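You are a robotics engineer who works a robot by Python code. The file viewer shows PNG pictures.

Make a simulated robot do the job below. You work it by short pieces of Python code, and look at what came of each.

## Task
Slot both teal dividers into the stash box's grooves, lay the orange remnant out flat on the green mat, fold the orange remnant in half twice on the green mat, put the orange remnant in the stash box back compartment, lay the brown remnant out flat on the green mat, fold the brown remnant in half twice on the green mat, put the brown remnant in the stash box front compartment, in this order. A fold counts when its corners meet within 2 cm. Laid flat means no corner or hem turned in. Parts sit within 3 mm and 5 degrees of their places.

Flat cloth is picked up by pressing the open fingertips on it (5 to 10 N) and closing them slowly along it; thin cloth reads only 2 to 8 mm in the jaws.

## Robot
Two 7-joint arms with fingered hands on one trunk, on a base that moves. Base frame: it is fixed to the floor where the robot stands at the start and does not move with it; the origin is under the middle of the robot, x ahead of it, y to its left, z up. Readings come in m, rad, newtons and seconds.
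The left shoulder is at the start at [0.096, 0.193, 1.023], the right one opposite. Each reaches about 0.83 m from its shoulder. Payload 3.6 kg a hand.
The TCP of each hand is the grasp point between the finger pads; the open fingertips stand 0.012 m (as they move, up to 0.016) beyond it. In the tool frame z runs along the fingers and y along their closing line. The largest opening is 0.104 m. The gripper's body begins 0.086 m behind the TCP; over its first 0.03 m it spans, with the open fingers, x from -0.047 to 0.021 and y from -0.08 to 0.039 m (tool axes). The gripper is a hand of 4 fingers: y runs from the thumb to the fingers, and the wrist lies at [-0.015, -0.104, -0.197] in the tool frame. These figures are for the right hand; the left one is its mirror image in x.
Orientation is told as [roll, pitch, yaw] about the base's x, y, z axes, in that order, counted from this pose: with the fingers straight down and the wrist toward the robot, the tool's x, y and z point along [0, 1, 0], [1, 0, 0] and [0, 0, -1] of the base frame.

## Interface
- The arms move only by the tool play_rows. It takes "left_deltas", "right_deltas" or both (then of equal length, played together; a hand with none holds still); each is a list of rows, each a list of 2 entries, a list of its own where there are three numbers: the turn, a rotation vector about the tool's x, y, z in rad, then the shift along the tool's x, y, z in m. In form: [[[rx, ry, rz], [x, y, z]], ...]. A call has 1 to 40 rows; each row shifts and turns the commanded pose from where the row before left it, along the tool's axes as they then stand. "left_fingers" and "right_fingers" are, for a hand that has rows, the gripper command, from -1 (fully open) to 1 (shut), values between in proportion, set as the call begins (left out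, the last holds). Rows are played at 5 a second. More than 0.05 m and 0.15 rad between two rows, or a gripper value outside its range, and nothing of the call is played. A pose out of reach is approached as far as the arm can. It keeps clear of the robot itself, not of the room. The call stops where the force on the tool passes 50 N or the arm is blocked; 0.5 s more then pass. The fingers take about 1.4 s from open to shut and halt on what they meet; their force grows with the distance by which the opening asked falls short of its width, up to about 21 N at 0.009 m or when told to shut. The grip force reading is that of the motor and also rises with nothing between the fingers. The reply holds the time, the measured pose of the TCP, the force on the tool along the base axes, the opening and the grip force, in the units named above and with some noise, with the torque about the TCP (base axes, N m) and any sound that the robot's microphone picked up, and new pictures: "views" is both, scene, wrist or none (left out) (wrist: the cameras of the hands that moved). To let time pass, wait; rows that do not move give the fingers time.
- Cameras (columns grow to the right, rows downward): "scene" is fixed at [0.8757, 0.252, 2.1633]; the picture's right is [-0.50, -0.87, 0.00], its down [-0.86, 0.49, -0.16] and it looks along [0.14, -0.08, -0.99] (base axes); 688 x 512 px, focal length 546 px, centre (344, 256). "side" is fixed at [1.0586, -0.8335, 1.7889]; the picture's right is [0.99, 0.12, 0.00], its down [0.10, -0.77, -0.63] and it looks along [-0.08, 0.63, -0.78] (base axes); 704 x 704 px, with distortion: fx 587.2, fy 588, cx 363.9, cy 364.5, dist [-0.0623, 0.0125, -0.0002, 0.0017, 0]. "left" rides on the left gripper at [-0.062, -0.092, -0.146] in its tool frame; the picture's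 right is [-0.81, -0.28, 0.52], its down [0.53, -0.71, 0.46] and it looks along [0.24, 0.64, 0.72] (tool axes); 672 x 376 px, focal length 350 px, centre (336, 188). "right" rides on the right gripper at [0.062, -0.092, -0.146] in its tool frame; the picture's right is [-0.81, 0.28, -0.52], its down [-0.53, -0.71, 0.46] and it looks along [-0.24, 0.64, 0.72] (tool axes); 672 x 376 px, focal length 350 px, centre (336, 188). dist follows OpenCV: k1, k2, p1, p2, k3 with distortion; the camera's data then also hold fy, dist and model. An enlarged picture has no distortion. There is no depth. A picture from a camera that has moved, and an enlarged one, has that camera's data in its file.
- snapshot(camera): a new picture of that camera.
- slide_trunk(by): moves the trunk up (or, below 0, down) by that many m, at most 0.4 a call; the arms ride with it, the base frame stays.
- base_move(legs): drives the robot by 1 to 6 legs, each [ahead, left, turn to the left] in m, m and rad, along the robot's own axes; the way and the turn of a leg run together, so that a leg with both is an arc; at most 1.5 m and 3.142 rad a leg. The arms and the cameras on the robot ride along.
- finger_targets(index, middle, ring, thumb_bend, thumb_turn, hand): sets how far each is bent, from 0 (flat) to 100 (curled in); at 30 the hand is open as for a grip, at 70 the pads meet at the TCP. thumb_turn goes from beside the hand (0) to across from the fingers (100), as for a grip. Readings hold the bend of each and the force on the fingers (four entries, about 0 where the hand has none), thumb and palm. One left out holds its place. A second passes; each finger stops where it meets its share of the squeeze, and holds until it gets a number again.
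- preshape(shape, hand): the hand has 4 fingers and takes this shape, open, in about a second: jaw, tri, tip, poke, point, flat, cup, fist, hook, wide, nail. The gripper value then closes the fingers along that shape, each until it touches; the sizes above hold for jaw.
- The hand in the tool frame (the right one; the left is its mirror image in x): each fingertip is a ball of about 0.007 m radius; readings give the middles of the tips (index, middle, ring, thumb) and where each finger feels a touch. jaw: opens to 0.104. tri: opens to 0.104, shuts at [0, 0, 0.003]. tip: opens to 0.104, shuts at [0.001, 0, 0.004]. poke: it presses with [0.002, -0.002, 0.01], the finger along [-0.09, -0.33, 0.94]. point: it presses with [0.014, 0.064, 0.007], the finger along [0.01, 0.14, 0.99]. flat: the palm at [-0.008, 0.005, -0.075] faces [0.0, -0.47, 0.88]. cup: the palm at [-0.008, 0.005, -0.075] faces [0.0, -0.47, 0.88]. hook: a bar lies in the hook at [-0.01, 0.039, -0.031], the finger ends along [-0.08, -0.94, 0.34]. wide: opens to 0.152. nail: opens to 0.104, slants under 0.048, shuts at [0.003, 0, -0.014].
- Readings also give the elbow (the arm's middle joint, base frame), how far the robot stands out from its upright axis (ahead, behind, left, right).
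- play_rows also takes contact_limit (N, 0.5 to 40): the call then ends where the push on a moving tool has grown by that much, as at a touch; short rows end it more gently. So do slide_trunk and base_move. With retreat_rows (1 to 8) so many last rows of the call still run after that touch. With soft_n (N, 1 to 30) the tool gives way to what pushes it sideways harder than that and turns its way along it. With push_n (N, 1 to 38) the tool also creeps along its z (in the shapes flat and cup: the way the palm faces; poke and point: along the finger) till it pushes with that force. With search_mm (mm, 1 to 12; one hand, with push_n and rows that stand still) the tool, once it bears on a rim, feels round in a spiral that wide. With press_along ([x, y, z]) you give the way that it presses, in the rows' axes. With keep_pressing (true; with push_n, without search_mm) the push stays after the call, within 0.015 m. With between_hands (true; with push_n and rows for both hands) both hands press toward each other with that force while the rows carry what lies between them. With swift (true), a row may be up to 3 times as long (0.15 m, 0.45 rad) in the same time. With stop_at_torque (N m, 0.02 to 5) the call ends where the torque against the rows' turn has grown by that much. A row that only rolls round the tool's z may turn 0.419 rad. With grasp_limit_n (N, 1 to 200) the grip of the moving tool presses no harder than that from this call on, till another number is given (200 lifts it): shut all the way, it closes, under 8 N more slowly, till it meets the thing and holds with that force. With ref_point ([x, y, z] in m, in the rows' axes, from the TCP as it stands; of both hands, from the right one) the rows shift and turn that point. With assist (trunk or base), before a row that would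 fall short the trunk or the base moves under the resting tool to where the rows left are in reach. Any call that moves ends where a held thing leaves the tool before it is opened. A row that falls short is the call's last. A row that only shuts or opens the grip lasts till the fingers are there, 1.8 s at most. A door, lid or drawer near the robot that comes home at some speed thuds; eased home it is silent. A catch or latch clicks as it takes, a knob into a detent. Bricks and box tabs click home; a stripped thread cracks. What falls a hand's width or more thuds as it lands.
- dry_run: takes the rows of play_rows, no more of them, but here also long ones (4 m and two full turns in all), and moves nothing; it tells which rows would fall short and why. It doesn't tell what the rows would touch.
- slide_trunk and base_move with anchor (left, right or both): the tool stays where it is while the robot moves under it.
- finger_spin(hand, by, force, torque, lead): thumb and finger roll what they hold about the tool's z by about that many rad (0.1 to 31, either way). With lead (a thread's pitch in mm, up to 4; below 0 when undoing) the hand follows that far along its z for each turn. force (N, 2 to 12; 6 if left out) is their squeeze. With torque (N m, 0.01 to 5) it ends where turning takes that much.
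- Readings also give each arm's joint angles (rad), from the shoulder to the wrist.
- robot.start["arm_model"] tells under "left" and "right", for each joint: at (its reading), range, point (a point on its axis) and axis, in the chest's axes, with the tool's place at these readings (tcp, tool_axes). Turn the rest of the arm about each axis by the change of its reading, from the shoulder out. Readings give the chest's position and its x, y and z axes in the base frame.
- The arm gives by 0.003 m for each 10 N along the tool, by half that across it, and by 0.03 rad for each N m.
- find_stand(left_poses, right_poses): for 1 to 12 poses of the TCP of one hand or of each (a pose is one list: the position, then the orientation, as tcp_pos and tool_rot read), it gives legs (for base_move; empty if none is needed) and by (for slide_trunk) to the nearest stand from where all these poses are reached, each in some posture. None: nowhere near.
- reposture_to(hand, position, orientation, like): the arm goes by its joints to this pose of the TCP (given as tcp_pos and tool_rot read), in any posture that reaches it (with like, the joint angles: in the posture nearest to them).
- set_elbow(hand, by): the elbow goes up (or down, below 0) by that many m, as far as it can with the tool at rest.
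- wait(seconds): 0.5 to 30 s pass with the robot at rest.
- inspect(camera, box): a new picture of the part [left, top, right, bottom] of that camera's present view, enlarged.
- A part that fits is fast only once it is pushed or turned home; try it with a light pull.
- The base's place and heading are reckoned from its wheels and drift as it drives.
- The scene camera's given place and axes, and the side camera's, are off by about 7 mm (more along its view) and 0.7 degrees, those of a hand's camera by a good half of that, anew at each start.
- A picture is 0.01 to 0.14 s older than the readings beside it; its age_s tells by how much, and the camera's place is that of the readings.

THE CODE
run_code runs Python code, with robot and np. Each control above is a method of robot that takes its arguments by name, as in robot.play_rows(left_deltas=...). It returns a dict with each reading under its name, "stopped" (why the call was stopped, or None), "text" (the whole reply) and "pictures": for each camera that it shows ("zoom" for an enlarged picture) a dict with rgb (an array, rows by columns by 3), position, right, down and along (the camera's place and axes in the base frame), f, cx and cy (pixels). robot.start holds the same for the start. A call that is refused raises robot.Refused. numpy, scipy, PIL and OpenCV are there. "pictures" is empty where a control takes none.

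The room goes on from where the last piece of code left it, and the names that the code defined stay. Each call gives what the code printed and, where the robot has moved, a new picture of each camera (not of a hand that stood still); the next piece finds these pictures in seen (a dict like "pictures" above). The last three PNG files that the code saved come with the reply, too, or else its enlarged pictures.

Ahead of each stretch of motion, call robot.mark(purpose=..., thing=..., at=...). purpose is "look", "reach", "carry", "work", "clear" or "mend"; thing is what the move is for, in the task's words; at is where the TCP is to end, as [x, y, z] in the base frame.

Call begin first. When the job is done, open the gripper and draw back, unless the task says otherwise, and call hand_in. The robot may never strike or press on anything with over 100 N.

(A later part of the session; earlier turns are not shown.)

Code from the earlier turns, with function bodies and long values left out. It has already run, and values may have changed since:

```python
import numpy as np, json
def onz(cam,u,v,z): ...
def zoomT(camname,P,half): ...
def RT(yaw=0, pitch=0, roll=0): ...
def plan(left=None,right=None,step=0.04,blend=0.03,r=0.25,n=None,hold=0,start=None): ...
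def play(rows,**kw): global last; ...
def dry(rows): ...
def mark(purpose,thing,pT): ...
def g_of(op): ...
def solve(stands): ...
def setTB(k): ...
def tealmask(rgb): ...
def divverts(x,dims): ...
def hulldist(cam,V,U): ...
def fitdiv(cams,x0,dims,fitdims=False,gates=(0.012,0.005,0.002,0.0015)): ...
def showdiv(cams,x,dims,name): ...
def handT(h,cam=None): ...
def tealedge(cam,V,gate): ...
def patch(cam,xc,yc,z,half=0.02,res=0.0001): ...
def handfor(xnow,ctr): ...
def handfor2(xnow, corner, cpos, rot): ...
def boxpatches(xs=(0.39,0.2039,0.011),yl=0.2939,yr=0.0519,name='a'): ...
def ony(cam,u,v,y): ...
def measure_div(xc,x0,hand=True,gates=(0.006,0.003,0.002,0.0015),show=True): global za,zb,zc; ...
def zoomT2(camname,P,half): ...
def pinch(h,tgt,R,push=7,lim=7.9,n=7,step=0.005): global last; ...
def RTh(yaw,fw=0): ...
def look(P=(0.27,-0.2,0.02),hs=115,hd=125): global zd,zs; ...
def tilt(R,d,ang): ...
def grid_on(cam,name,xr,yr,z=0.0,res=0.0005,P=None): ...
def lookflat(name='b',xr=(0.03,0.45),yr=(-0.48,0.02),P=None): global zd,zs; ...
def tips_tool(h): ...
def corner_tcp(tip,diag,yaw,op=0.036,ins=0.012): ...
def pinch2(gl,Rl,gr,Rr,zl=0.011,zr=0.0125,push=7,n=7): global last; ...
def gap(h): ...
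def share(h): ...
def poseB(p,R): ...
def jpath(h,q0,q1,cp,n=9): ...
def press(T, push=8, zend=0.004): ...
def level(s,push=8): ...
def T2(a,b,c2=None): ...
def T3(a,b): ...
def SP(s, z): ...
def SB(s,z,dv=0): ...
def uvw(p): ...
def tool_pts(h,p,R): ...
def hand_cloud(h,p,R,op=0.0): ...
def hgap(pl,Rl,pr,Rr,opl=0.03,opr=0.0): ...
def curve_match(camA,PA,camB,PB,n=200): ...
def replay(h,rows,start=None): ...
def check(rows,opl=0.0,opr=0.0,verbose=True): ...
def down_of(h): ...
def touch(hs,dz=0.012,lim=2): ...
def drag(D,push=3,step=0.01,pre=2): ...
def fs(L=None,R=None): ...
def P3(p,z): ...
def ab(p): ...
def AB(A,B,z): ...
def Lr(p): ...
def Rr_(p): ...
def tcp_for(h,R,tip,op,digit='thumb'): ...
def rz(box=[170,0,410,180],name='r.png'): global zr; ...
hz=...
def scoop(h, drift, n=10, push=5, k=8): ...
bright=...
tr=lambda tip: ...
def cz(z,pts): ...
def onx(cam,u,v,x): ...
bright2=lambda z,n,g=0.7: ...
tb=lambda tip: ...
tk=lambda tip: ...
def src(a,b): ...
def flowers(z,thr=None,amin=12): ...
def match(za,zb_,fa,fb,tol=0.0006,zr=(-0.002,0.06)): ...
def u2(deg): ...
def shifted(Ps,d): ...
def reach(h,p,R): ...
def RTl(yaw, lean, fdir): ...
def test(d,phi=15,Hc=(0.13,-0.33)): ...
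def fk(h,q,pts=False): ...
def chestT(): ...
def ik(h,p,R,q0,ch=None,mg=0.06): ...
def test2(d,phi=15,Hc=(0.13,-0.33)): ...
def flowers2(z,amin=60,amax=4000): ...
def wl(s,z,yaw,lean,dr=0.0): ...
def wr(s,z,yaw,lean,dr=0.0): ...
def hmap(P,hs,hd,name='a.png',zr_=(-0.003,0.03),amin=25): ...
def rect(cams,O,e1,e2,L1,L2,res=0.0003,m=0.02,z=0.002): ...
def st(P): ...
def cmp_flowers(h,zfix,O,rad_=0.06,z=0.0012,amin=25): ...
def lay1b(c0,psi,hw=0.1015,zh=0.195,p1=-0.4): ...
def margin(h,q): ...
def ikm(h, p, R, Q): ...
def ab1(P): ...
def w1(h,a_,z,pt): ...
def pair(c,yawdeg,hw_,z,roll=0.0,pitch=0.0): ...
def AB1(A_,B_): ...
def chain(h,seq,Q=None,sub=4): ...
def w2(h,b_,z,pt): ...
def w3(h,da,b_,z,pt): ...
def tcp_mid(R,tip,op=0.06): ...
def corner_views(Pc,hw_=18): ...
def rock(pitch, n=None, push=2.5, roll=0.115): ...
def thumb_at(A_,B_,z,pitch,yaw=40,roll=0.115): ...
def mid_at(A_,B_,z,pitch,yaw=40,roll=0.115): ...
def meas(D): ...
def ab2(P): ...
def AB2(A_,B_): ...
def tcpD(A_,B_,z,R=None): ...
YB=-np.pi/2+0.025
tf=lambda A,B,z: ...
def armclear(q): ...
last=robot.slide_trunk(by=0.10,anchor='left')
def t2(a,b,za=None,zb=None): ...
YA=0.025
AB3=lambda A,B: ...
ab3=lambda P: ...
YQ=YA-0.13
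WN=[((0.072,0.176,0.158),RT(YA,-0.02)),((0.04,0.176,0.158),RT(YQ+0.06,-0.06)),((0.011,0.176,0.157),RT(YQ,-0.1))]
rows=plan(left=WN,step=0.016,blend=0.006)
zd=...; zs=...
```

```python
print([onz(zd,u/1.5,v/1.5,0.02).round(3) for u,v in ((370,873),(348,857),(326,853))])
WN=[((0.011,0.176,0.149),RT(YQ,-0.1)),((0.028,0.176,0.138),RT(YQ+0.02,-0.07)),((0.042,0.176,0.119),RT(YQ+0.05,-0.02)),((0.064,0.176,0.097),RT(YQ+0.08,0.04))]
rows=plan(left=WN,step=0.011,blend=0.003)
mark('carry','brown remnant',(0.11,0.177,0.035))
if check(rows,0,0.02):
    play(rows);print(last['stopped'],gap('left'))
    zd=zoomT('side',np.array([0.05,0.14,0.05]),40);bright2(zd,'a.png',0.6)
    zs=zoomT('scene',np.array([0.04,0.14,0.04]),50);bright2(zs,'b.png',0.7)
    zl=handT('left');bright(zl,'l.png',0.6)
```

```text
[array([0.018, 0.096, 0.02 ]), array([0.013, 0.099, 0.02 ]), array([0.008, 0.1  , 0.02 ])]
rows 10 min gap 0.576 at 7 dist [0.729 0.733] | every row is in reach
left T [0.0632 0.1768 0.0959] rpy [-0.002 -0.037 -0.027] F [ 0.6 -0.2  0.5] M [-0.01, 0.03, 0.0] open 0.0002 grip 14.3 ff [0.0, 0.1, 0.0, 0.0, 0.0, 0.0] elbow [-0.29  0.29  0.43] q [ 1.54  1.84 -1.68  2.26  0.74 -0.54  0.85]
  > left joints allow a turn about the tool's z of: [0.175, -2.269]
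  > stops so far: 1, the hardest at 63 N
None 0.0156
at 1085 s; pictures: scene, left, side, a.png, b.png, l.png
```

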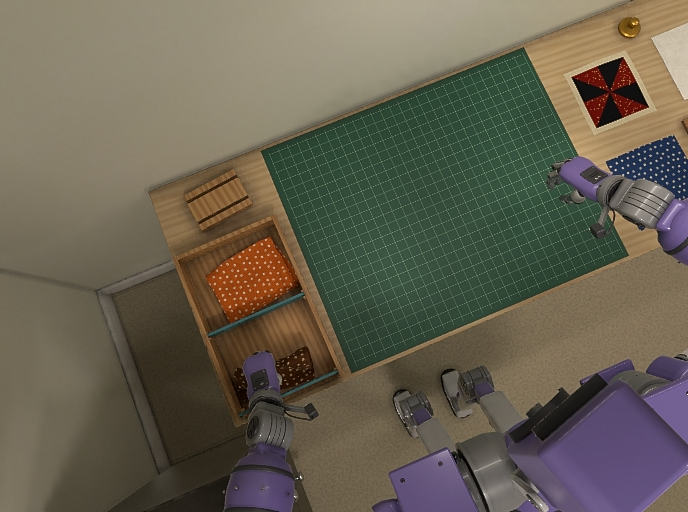

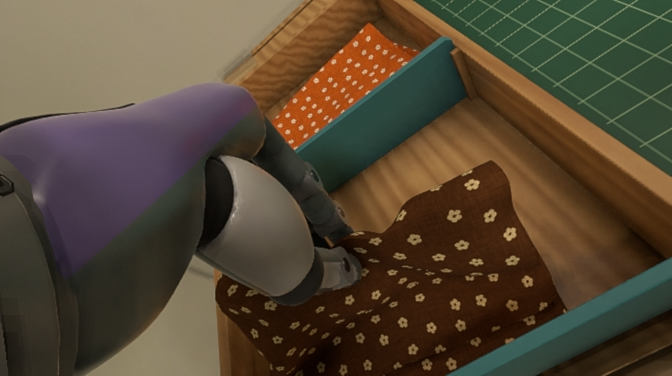

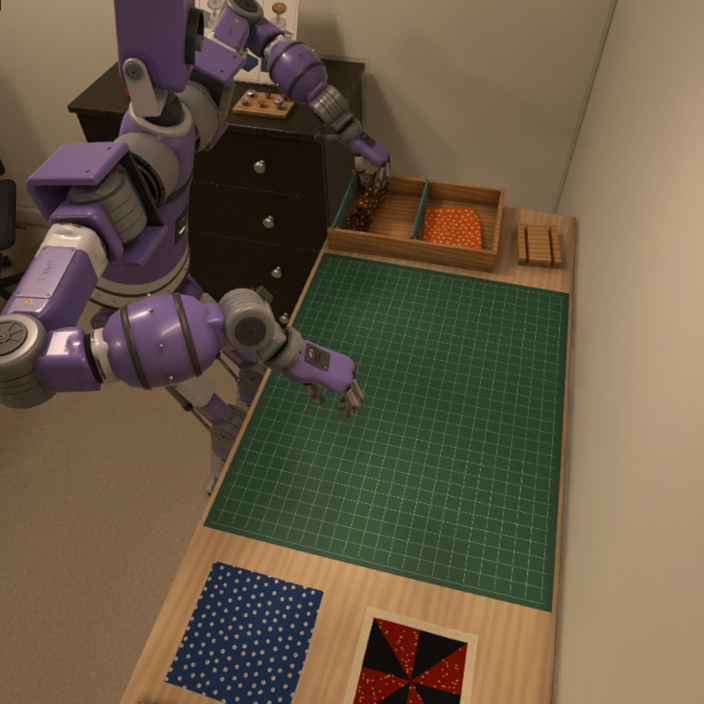

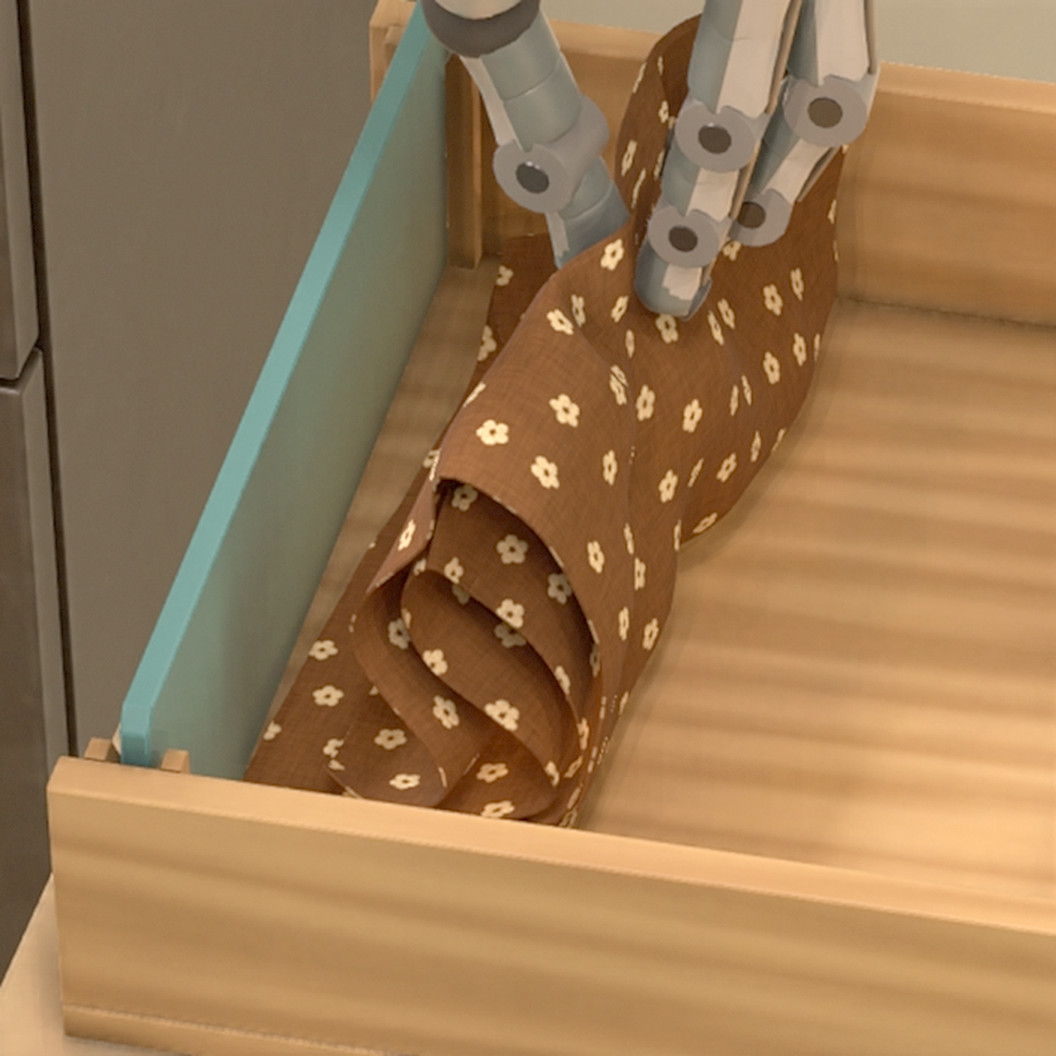

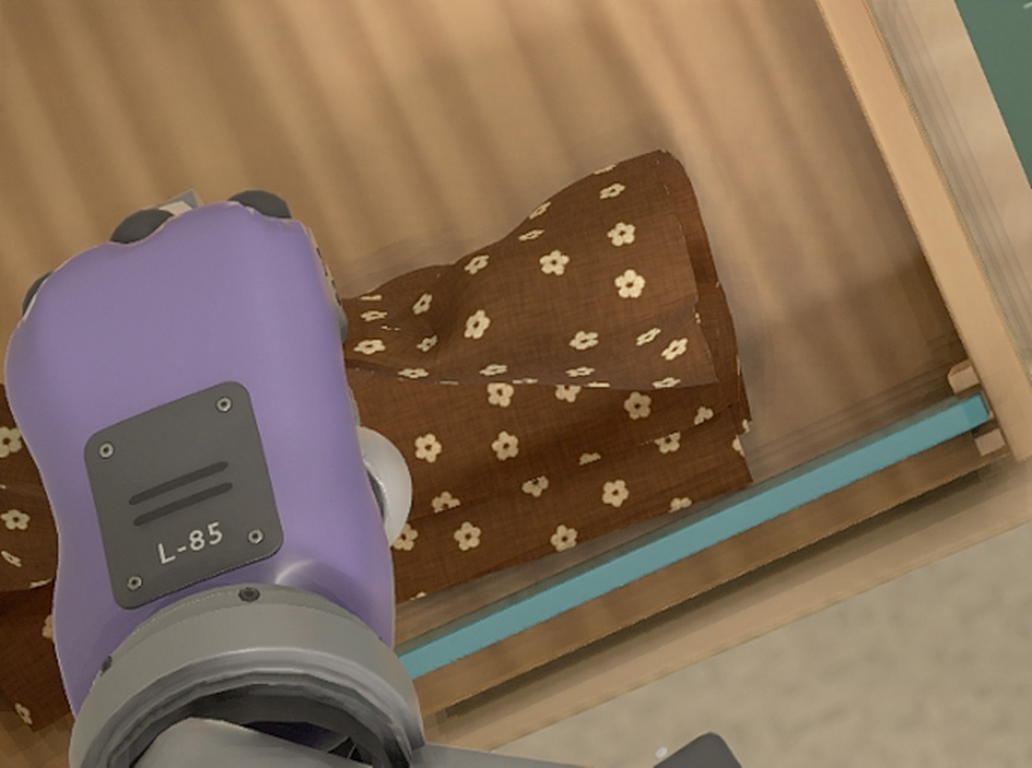

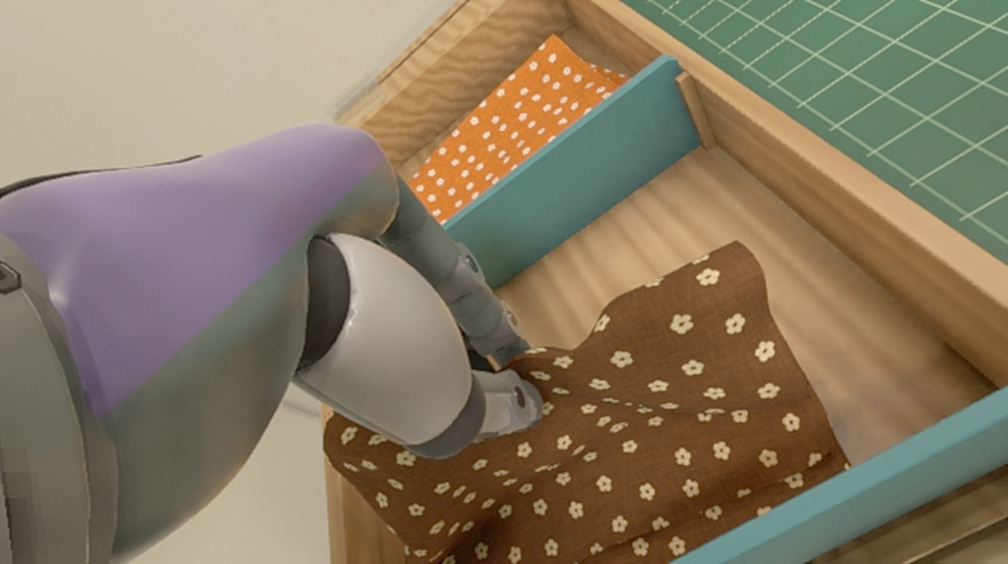

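```python
print('W',onz(zs,753/1.5,481/1.5,0.01).round(3),'Rc',onz(zs,750/1.5,420/1.5,0.009).round(3),'D',t2((730,410),(325,762)))
WN=[((0.082,0.176,0.07),RT(YA-0.04,0.1)),((0.098,0.176,0.045),RT(YA-0.04,0.15)),((0.105,0.176,0.033),RT(YA-0.04,0.15))]
rows=plan(left=WN,step=0.012,blend=0.005)
if check(rows,0,0.02):
    play(rows);print(last['stopped'],gap('left'))
    zd=zoomT('side',np.array([0.08,0.15,0.03]),40);bright2(zd,'a.png',0.6)
    zs=zoomT('scene',np.array([0.07,0.15,0.02]),56);bright2(zs,'b.png',0.7)
    zs2=zoomT('scene',np.array([0.02,0.10,0.015]),18);bright2(zs2,'c.png',0.5)
```

```text
W [0.001 0.102 0.01 ] Rc [0.014 0.098 0.009] D (array([0.0182, 0.1002, 0.0212]), [0.0004, 0.0004])
rows 8 min gap 0.577 at 0 dist [0.73  0.736] | every row is in reach
left T [0.1063 0.1755 0.034 ] rpy [-0.    -0.156 -0.016] F [-0.   0.1  2.8] M [0.0, 0.01, -0.01] open 0.0002 grip 14.2 ff [0.0, 0.0, 0.0, 0.1, 0.0, 0.0] elbow [-0.23  0.29  0.39] q [ 1.65  1.64 -1.99  2.08  0.09 -0.44  1.45]
  > left joints allow a turn about the tool's z of: [0.175, -2.094]
  > stops so far: 1, the hardest at 63 N
None 0.0154
at 1087 s; pictures: scene, left, side, a.png, b.png, c.png
```

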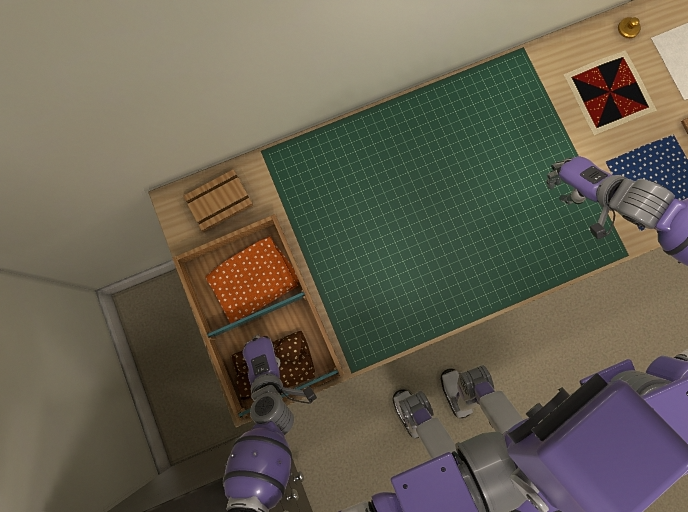

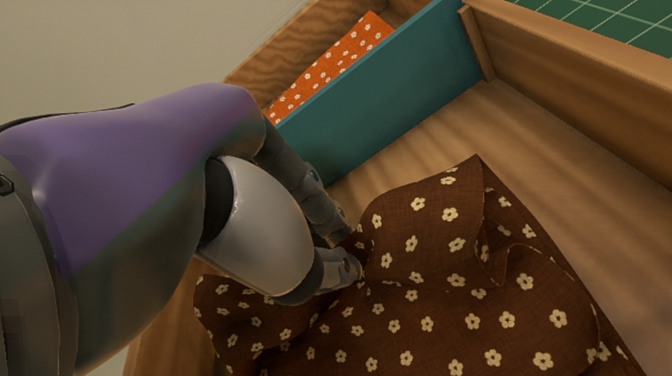

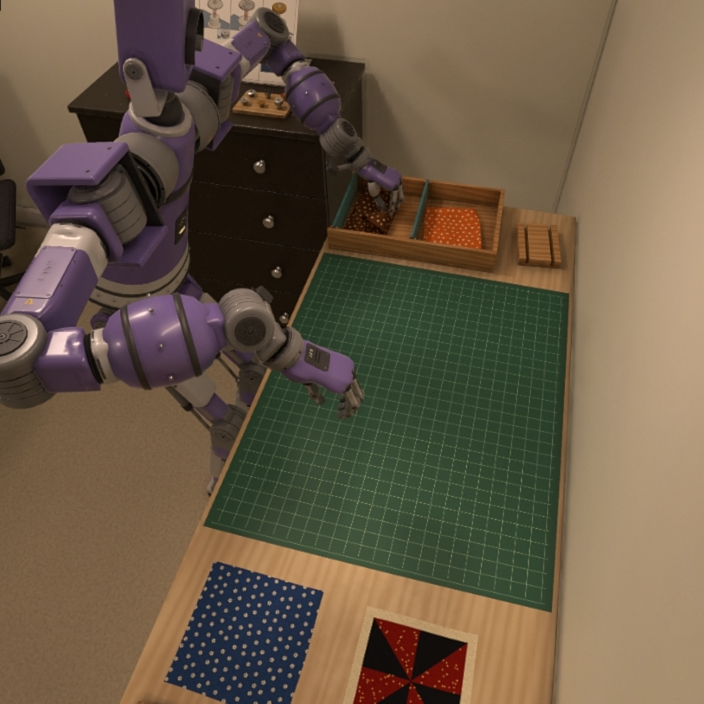

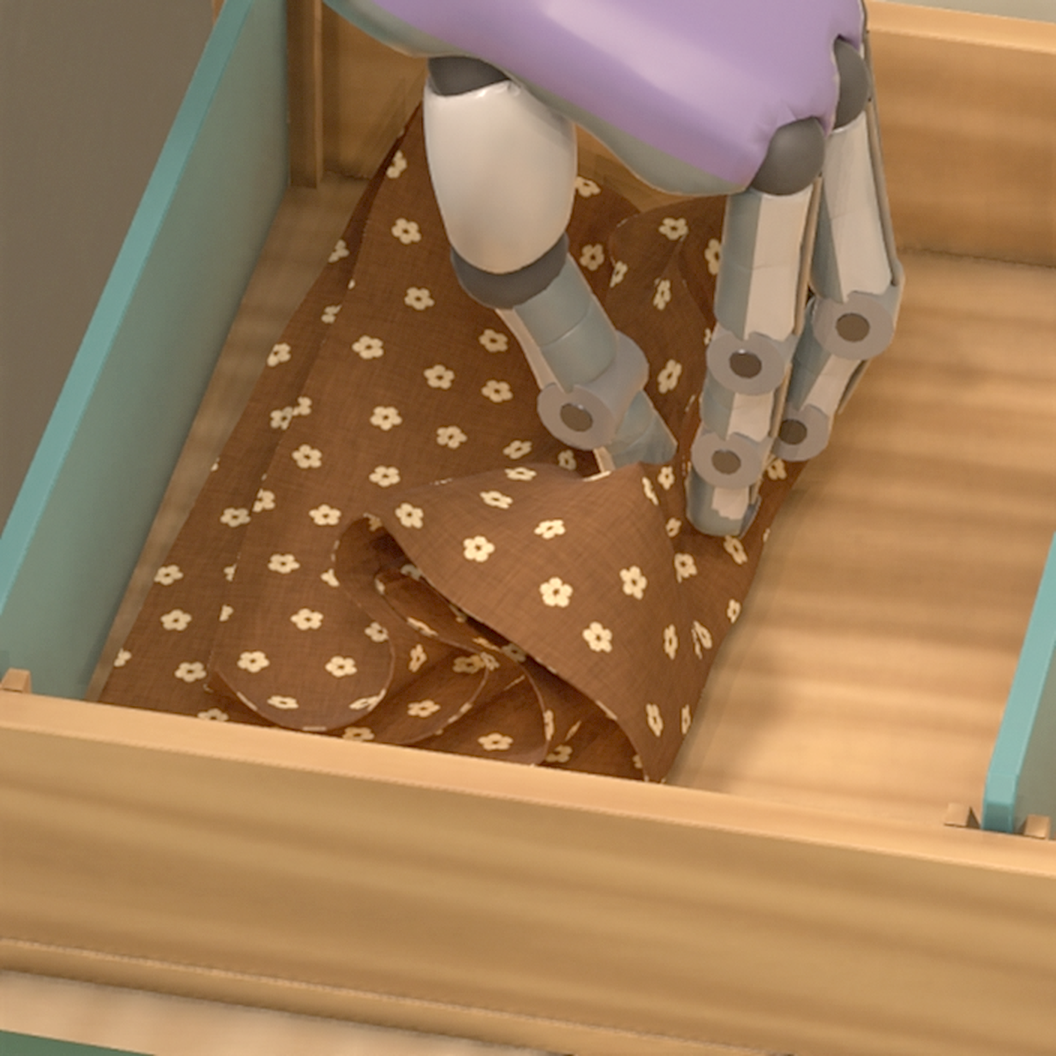

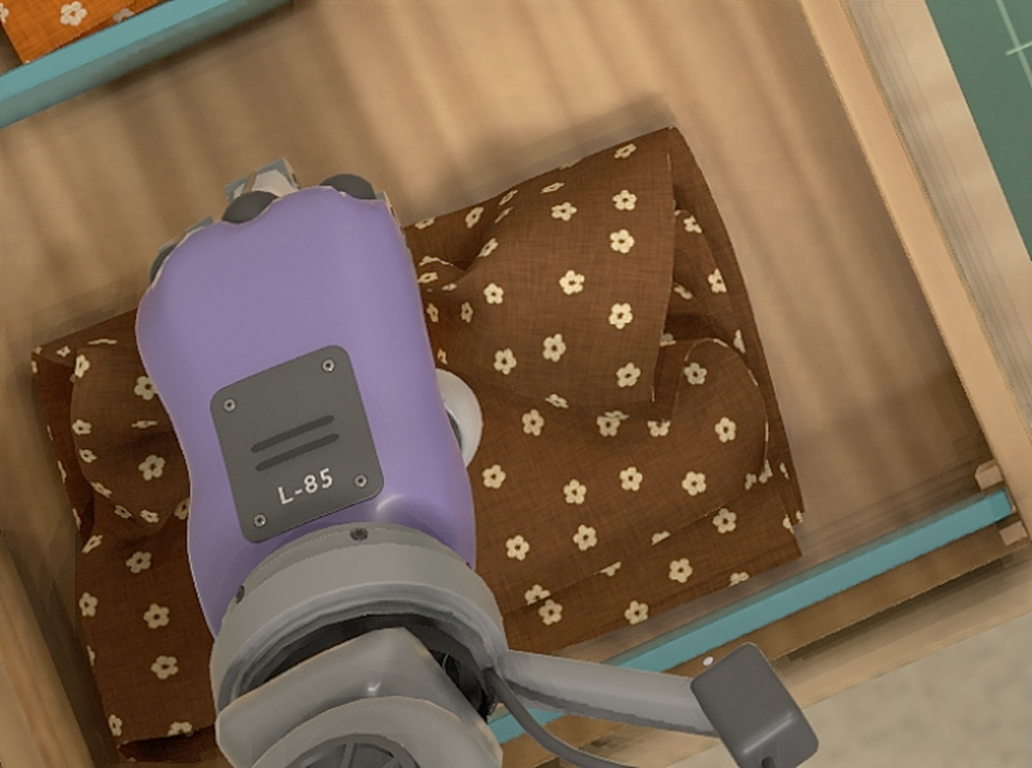

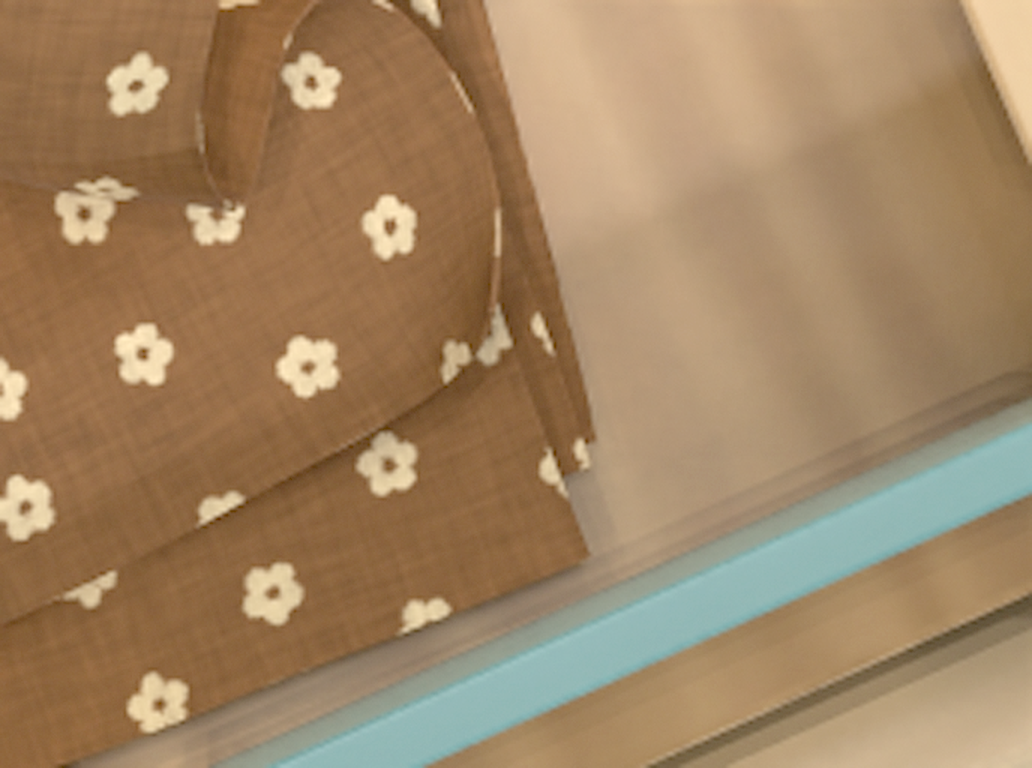

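```python
print({n:onz(zs2,u/1.5,v/1.5,z).round(4) for n,(u,v,z) in dict(W=(590,557,0.010),Rc=(588,467,0.009),N=(596,440,0.008),D=(485,348,0.022)).items()})
WN=[((0.12,0.176,0.038),RT(YA-0.02,0.12)),((0.134,0.177,0.034),RT(YA,0.1))]
c=hand_cloud('left',np.array(WN[-1][0]),WN[-1][1],0.0);m=c[:,2]<0.073;print(c[m,0].max())
rows=plan(left=WN,step=0.008,blend=0.005)
if check(rows,0,0.02):
    play(rows);print(last['stopped'],gap('left'))
    zd=zoomT('side',np.array([0.08,0.15,0.03]),40);bright2(zd,'a.png',0.6)
    zs=zoomT('scene',np.array([0.08,0.15,0.02]),56);bright2(zs,'b.png',0.7)
    zs2=zoomT('scene',np.array([0.035,0.10,0.015]),18);bright2(zs2,'c.png',0.5)
```

```text
{'W': array([0.0033, 0.1007, 0.01  ]), 'Rc': array([0.0113, 0.0977, 0.009 ]), 'N': array([0.0134, 0.0961, 0.008 ]), 'D': array([0.0261, 0.1018, 0.022 ])}
0.17174262732507095
rows 5 min gap 0.577 at 4 dist [0.734 0.735] | every row is in reach
left T [0.1335 0.1764 0.0338] rpy [ 0.008 -0.094  0.021] F [-0.4 -0.1 -0.1] M [0.01, 0.04, -0.01] open 0.0002 grip 14.5 ff [0.0, 0.0, 0.0, 0.0, 0.0, 0.0] elbow [-0.2   0.29  0.39] q [ 1.65  1.55 -1.92  2.01  0.36 -0.51  1.27]
  > left joints allow a turn about the tool's z of: [0.175, -2.269]
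  > stops so far: 1, the hardest at 63 N
None 0.0154
at 1089 s; pictures: scene, left, side, a.png, b.png, c.png
```

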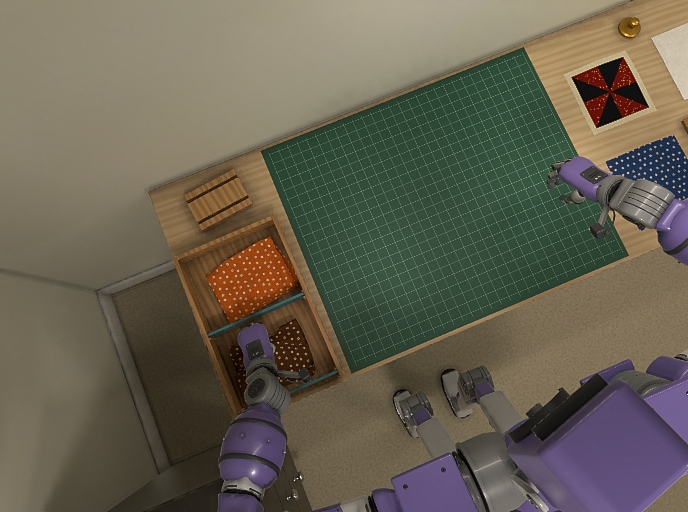

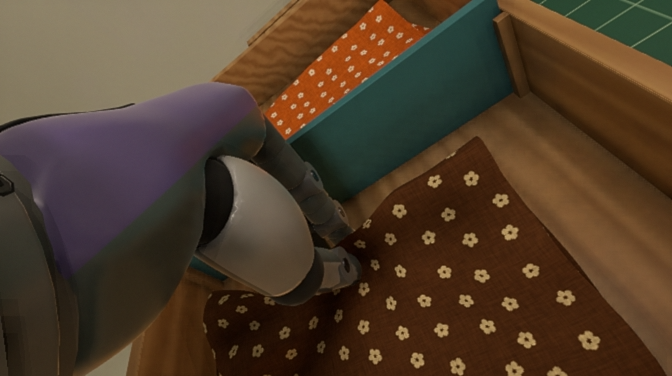

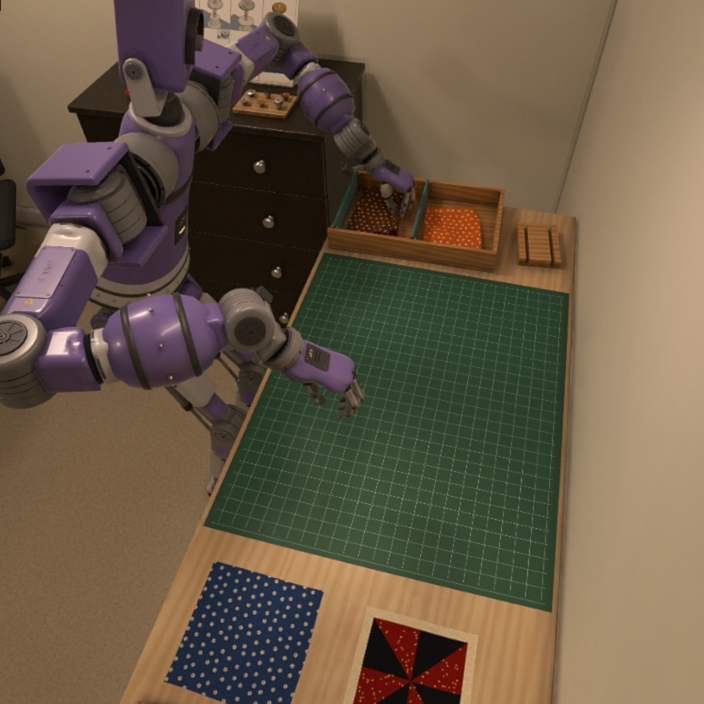

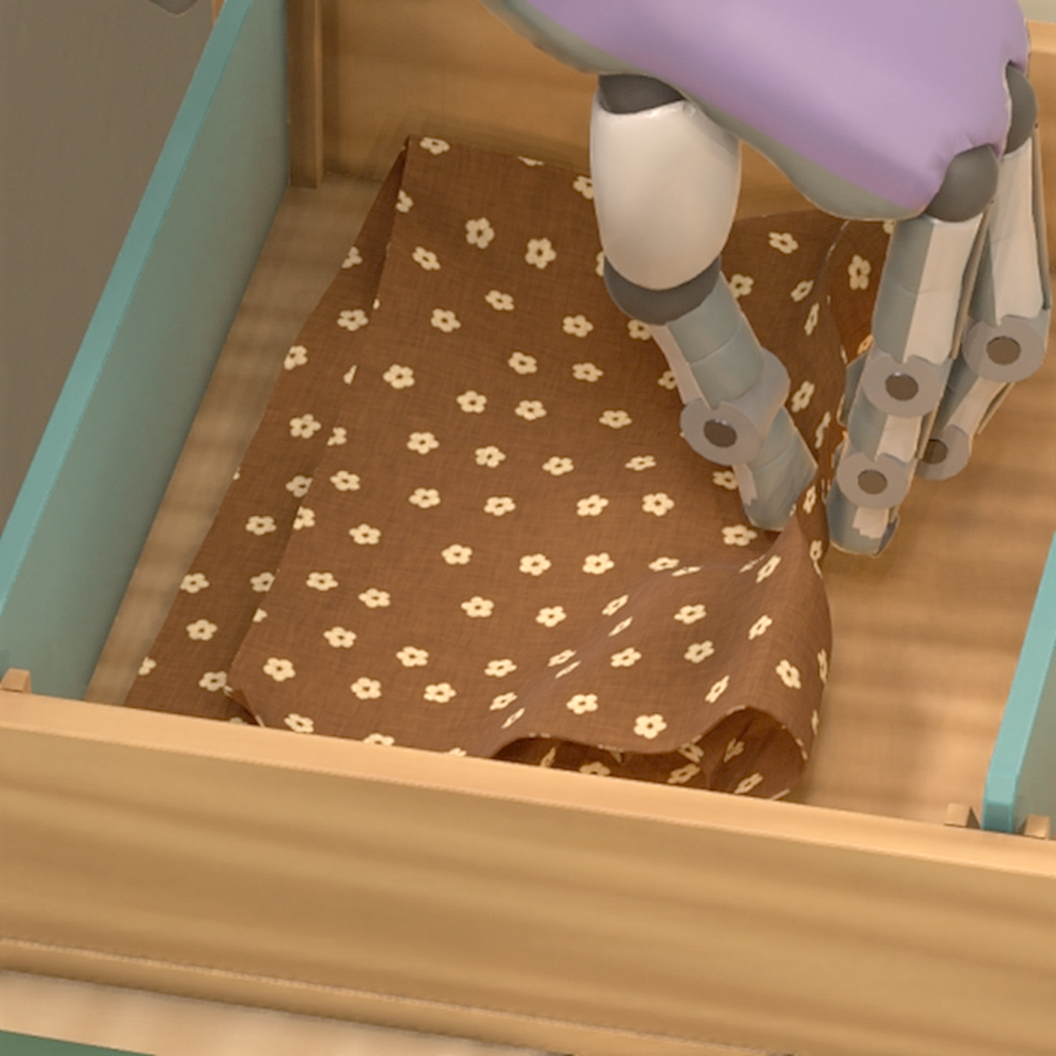

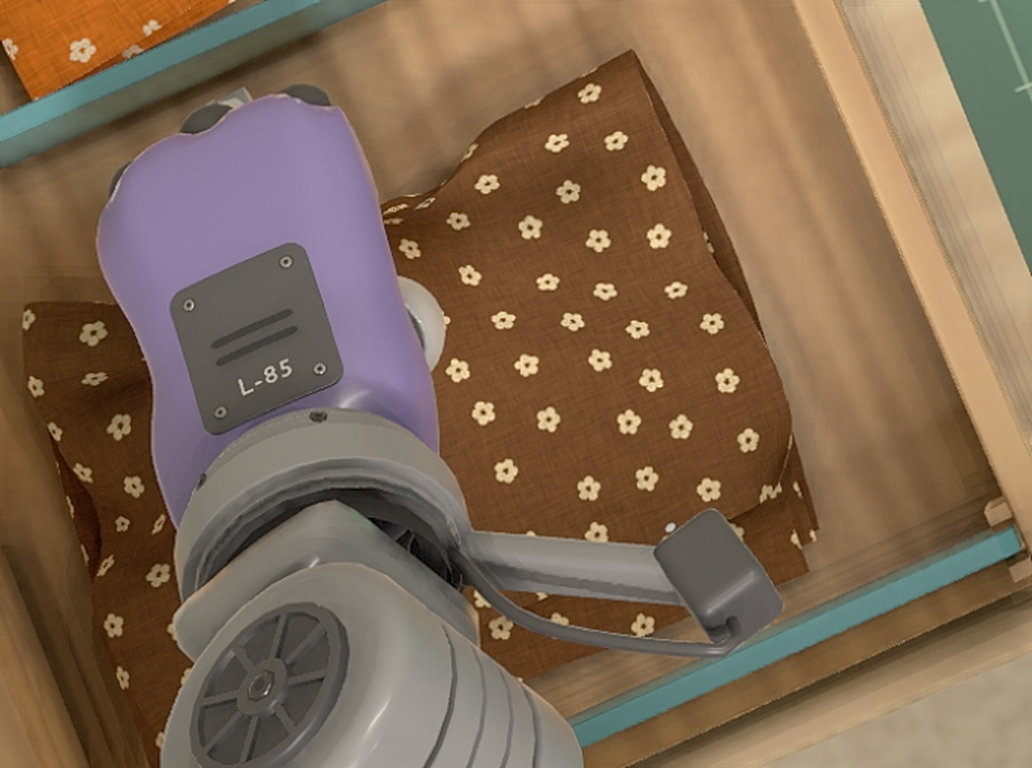

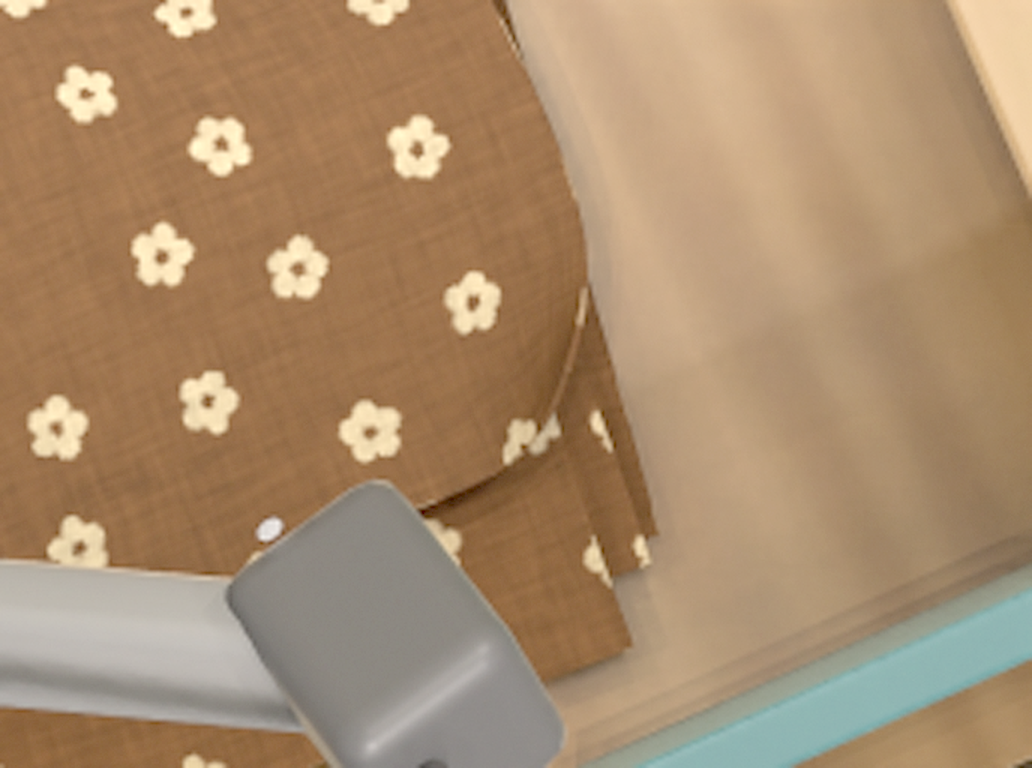

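```python
p1=np.array([0.143,0.180,0.034]);R1=RT(YA,0.18);p2=np.array([0.143,0.180,0.047])
for p_,op in((p1,0.0),(p1,0.022),(p2,0.022)):
    c=hand_cloud('left',p_,R1,op);m=c[:,2]<0.073;print(c[m,0].max().round(4))
rows=plan(left=[(p1,R1)],step=0.006)
if check(rows,0,0.02):
    play(rows,contact_limit=5);print(last['stopped'],gap('left'))
    if not last['stopped']:
        mark('clear','brown remnant',(0.143,0.18,0.10))
        play(plan(left=[(p2,R1)],n=4),left_fingers=g_of(0.022));print(last['stopped'])
    zd=zoomT('side',np.array([0.09,0.15,0.03]),40);bright2(zd,'a.png',0.6)
    zs=zoomT('scene',np.array([0.09,0.15,0.02]),56);bright2(zs,'b.png',0.7)
```

```text
0.1783
0.1848
0.1741
rows 6 min gap 0.576 at 0 dist [0.734 0.737] | every row is in reach
left T [0.1451 0.1801 0.0346] rpy [-0.006 -0.179  0.029] F [ 0.2  0.2 -0.8] M [0.0, 0.02, 0.01] open 0.0002 grip 14.2 ff [0.0, 0.0, 0.1, 0.1, 0.1, 0.0] elbow [-0.2   0.29  0.39] q [ 1.62  1.55 -1.92  1.99  0.11 -0.46  1.5 ]
  > left joints allow a turn about the tool's z of: [0.175, -2.269]
  > stops so far: 1, the hardest at 63 N
None 0.0154
left T [0.1417 0.1822 0.0469] rpy [ 0.002 -0.183  0.028] F [0.5 0.6 0.3] M [-0.03, 0.0, 0.0] open 0.0227 grip 0.1 ff [0.1, 0.0, 0.1, 0.1, 0.1, 0.0] elbow [-0.21  0.29  0.39] q [ 1.63  1.58 -1.9   2.03  0.17 -0.47  1.43]
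  > left joints allow a turn about the tool's z of: [0.175, -2.269]
  > stops so far: 1, the hardest at 63 N
None
at 1092 s; pictures: scene, left, side, a.png, b.png
```

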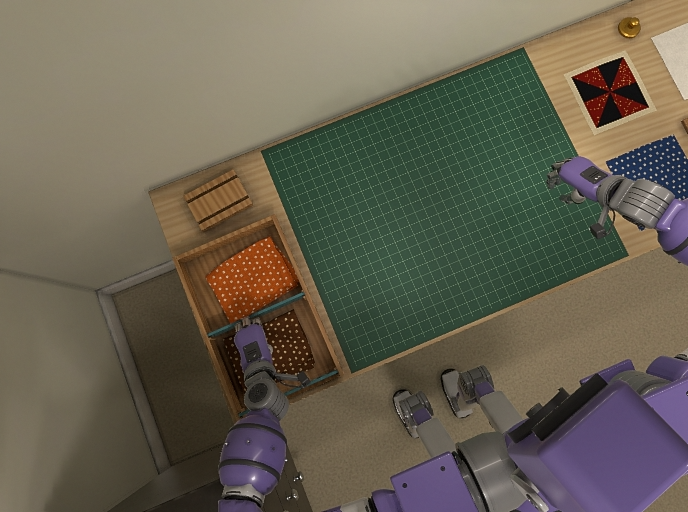

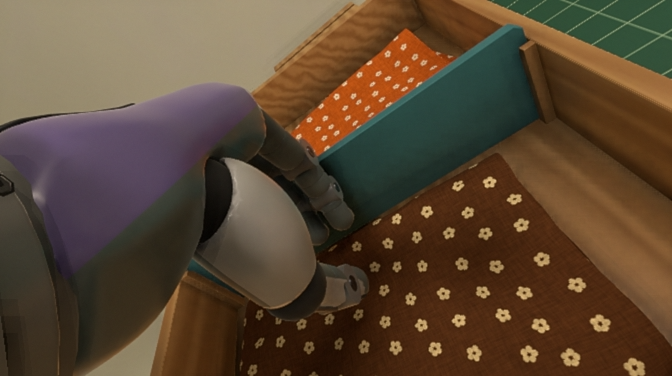

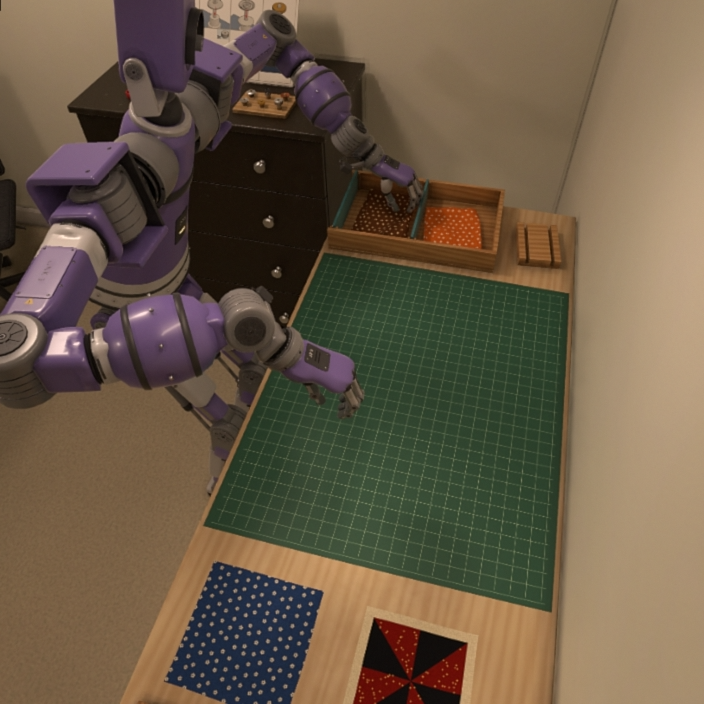

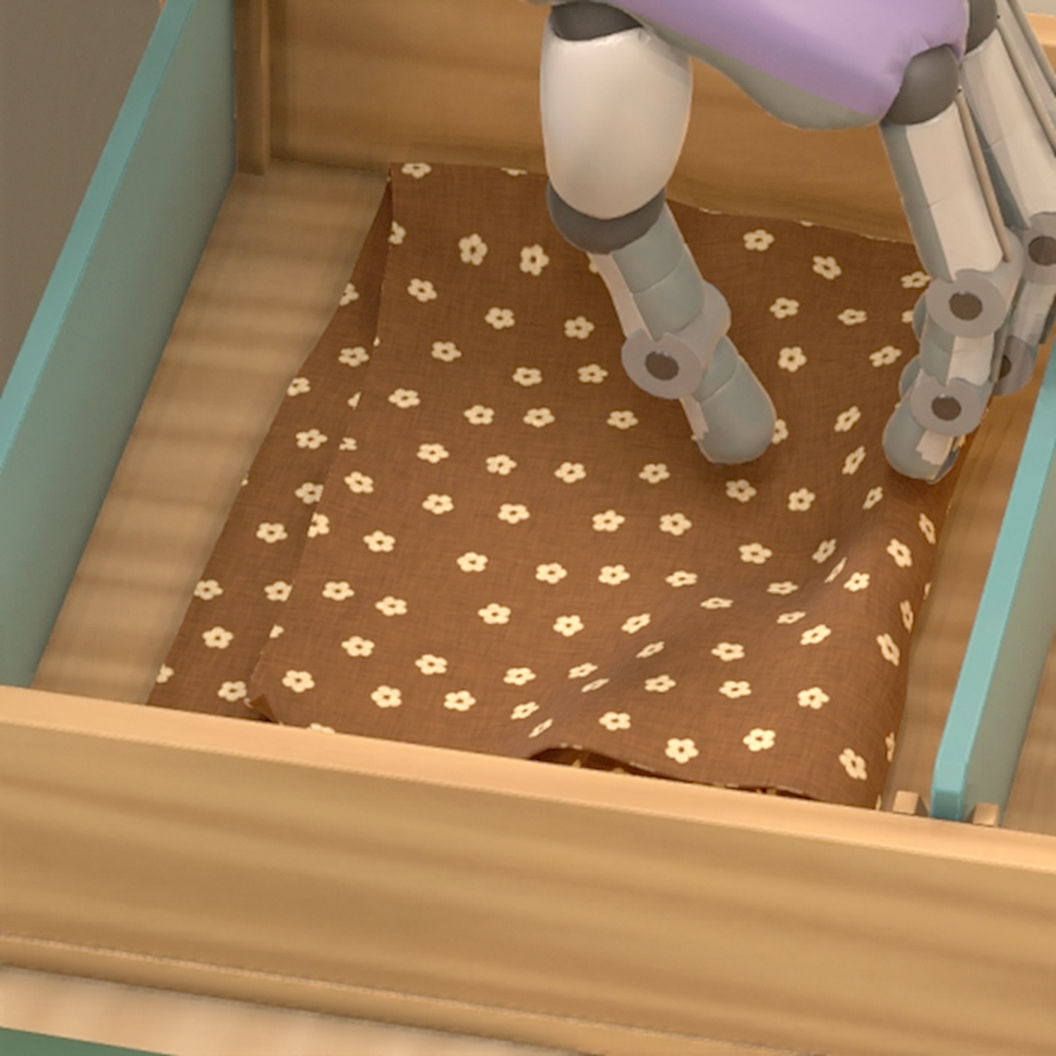

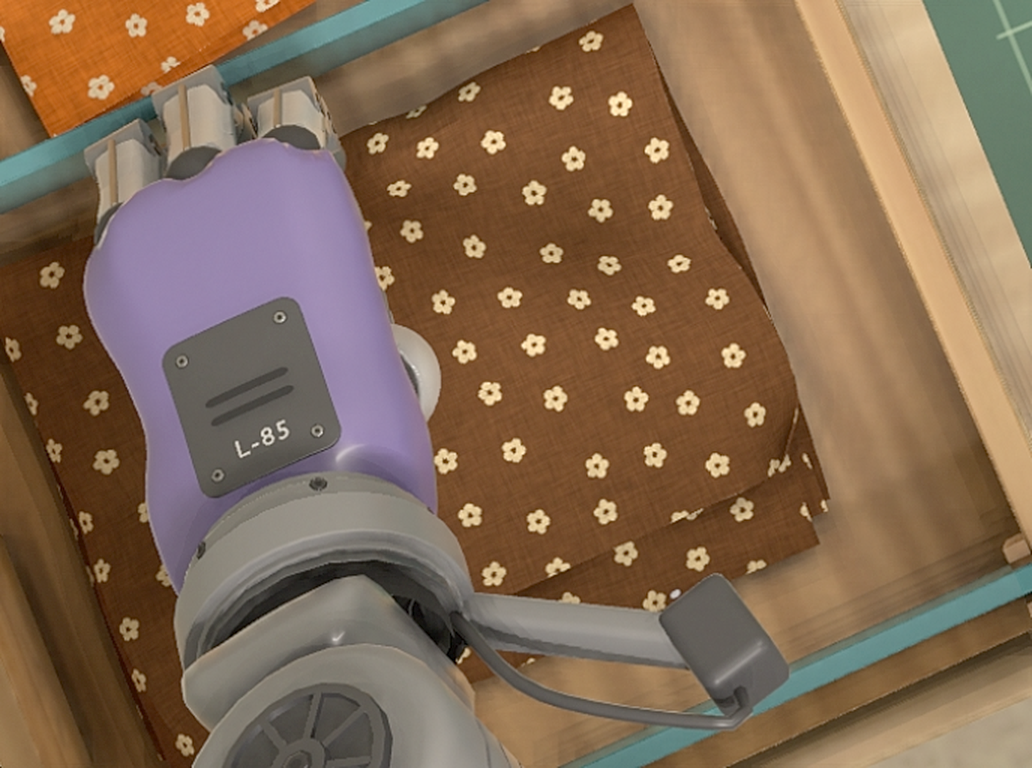

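```python
cC,cA=chestT()
WN=[((0.132,0.182,0.09),RT(YA-0.1,0.12)),((0.09,0.18,0.105),RT(-0.8,0.08)),((0.056,0.16,0.085),RT(YB,0.1))]
for s_,c in zip(WN+[((0.05,0.105,0.022),RT(YB,0.1))],chain('left',WN+[((0.05,0.105,0.022),RT(YB,0.1))])): print(np.round(s_[0],3),c,armclear(c[0])[:2])
rows=plan(left=WN,step=0.035,blend=0.02)
lo=[hand_cloud('left',p_,R_,0.022) for p_,R_ in replay('left',rows)]
print('clear',min(np.min(np.where(c[:,2]<0.075,np.minimum.reduce([0.185-c[:,0],c[:,0],c[:,1]-0.0495,0.287-c[:,1]]),1)) for c in lo))
mark('reach','brown remnant',(0.05,0.105,0.022))
if check(rows,0.022,0.02):
    play(rows,left_fingers=g_of(0.017));print(last['stopped'])
    Pk=np.array([0.035,0.098,0.014])
    zs2=zoomT('scene',Pk,18);bright2(zs2,'b.png',0.5)
    zd2=zoomT('side',Pk+[0.01,0.01,0.005],18);bright2(zd2,'a.png',0.5)
    zl=hz('left',Pk,60);bright(zl,'l.png',0.5)
```

```text
[0.132 0.182 0.09 ] (array([ 1.67,  1.68, -1.77,  2.07,  0.77, -0.46,  0.8 ]), np.float64(0.0), np.float64(0.45), 4) ('cam along -0.055 radial 0.075', array([-0.24 ,  0.29 ,  0.403]))
[0.09  0.18  0.105] (array([ 1.8 ,  1.71, -1.8 ,  1.86,  2.16, -0.69, -1.07]), np.float64(0.0), np.float64(0.49), 4) ('cam along 0.019 radial 0.091', array([-0.249,  0.29 ,  0.403]))
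[0.056 0.16  0.085] (array([ 1.8 ,  1.53, -1.84,  1.64,  2.35, -1.16, -1.78]), np.float64(0.0), np.float64(0.51), 5) ('cam along 0.048 radial 0.080', array([-0.194,  0.288,  0.393]))
[0.05  0.105 0.022] (array([ 1.66,  1.43, -1.9 ,  1.72,  2.36, -0.9 , -1.79]), np.float64(0.0), np.float64(0.51), 5) ('cam along 0.028 radial 0.089', array([-0.167,  0.282,  0.377]))
clear 0.01421771424054094
rows 19 min gap 0.581 at 0 dist [0.716 0.735] | every row is in reach
left T [0.0553 0.1575 0.0851] rpy [ 0.007 -0.097 -1.548] F [-0.3 -0.2 -0.3] M [-0.01, 0.01, 0.02] open 0.0156 grip 0.1 ff [0.0, 0.1, 0.0, 0.0, 0.1, 0.1] elbow [-0.2   0.29  0.39] q [ 1.64  1.55 -1.66  1.67  2.33 -1.16 -1.76]
  > left joints allow a turn about the tool's z of: [2.094, -1.047]
  > stops so far: 1, the hardest at 63 N
None
at 1096 s; pictures: scene, left, side, b.png, a.png, l.png
```

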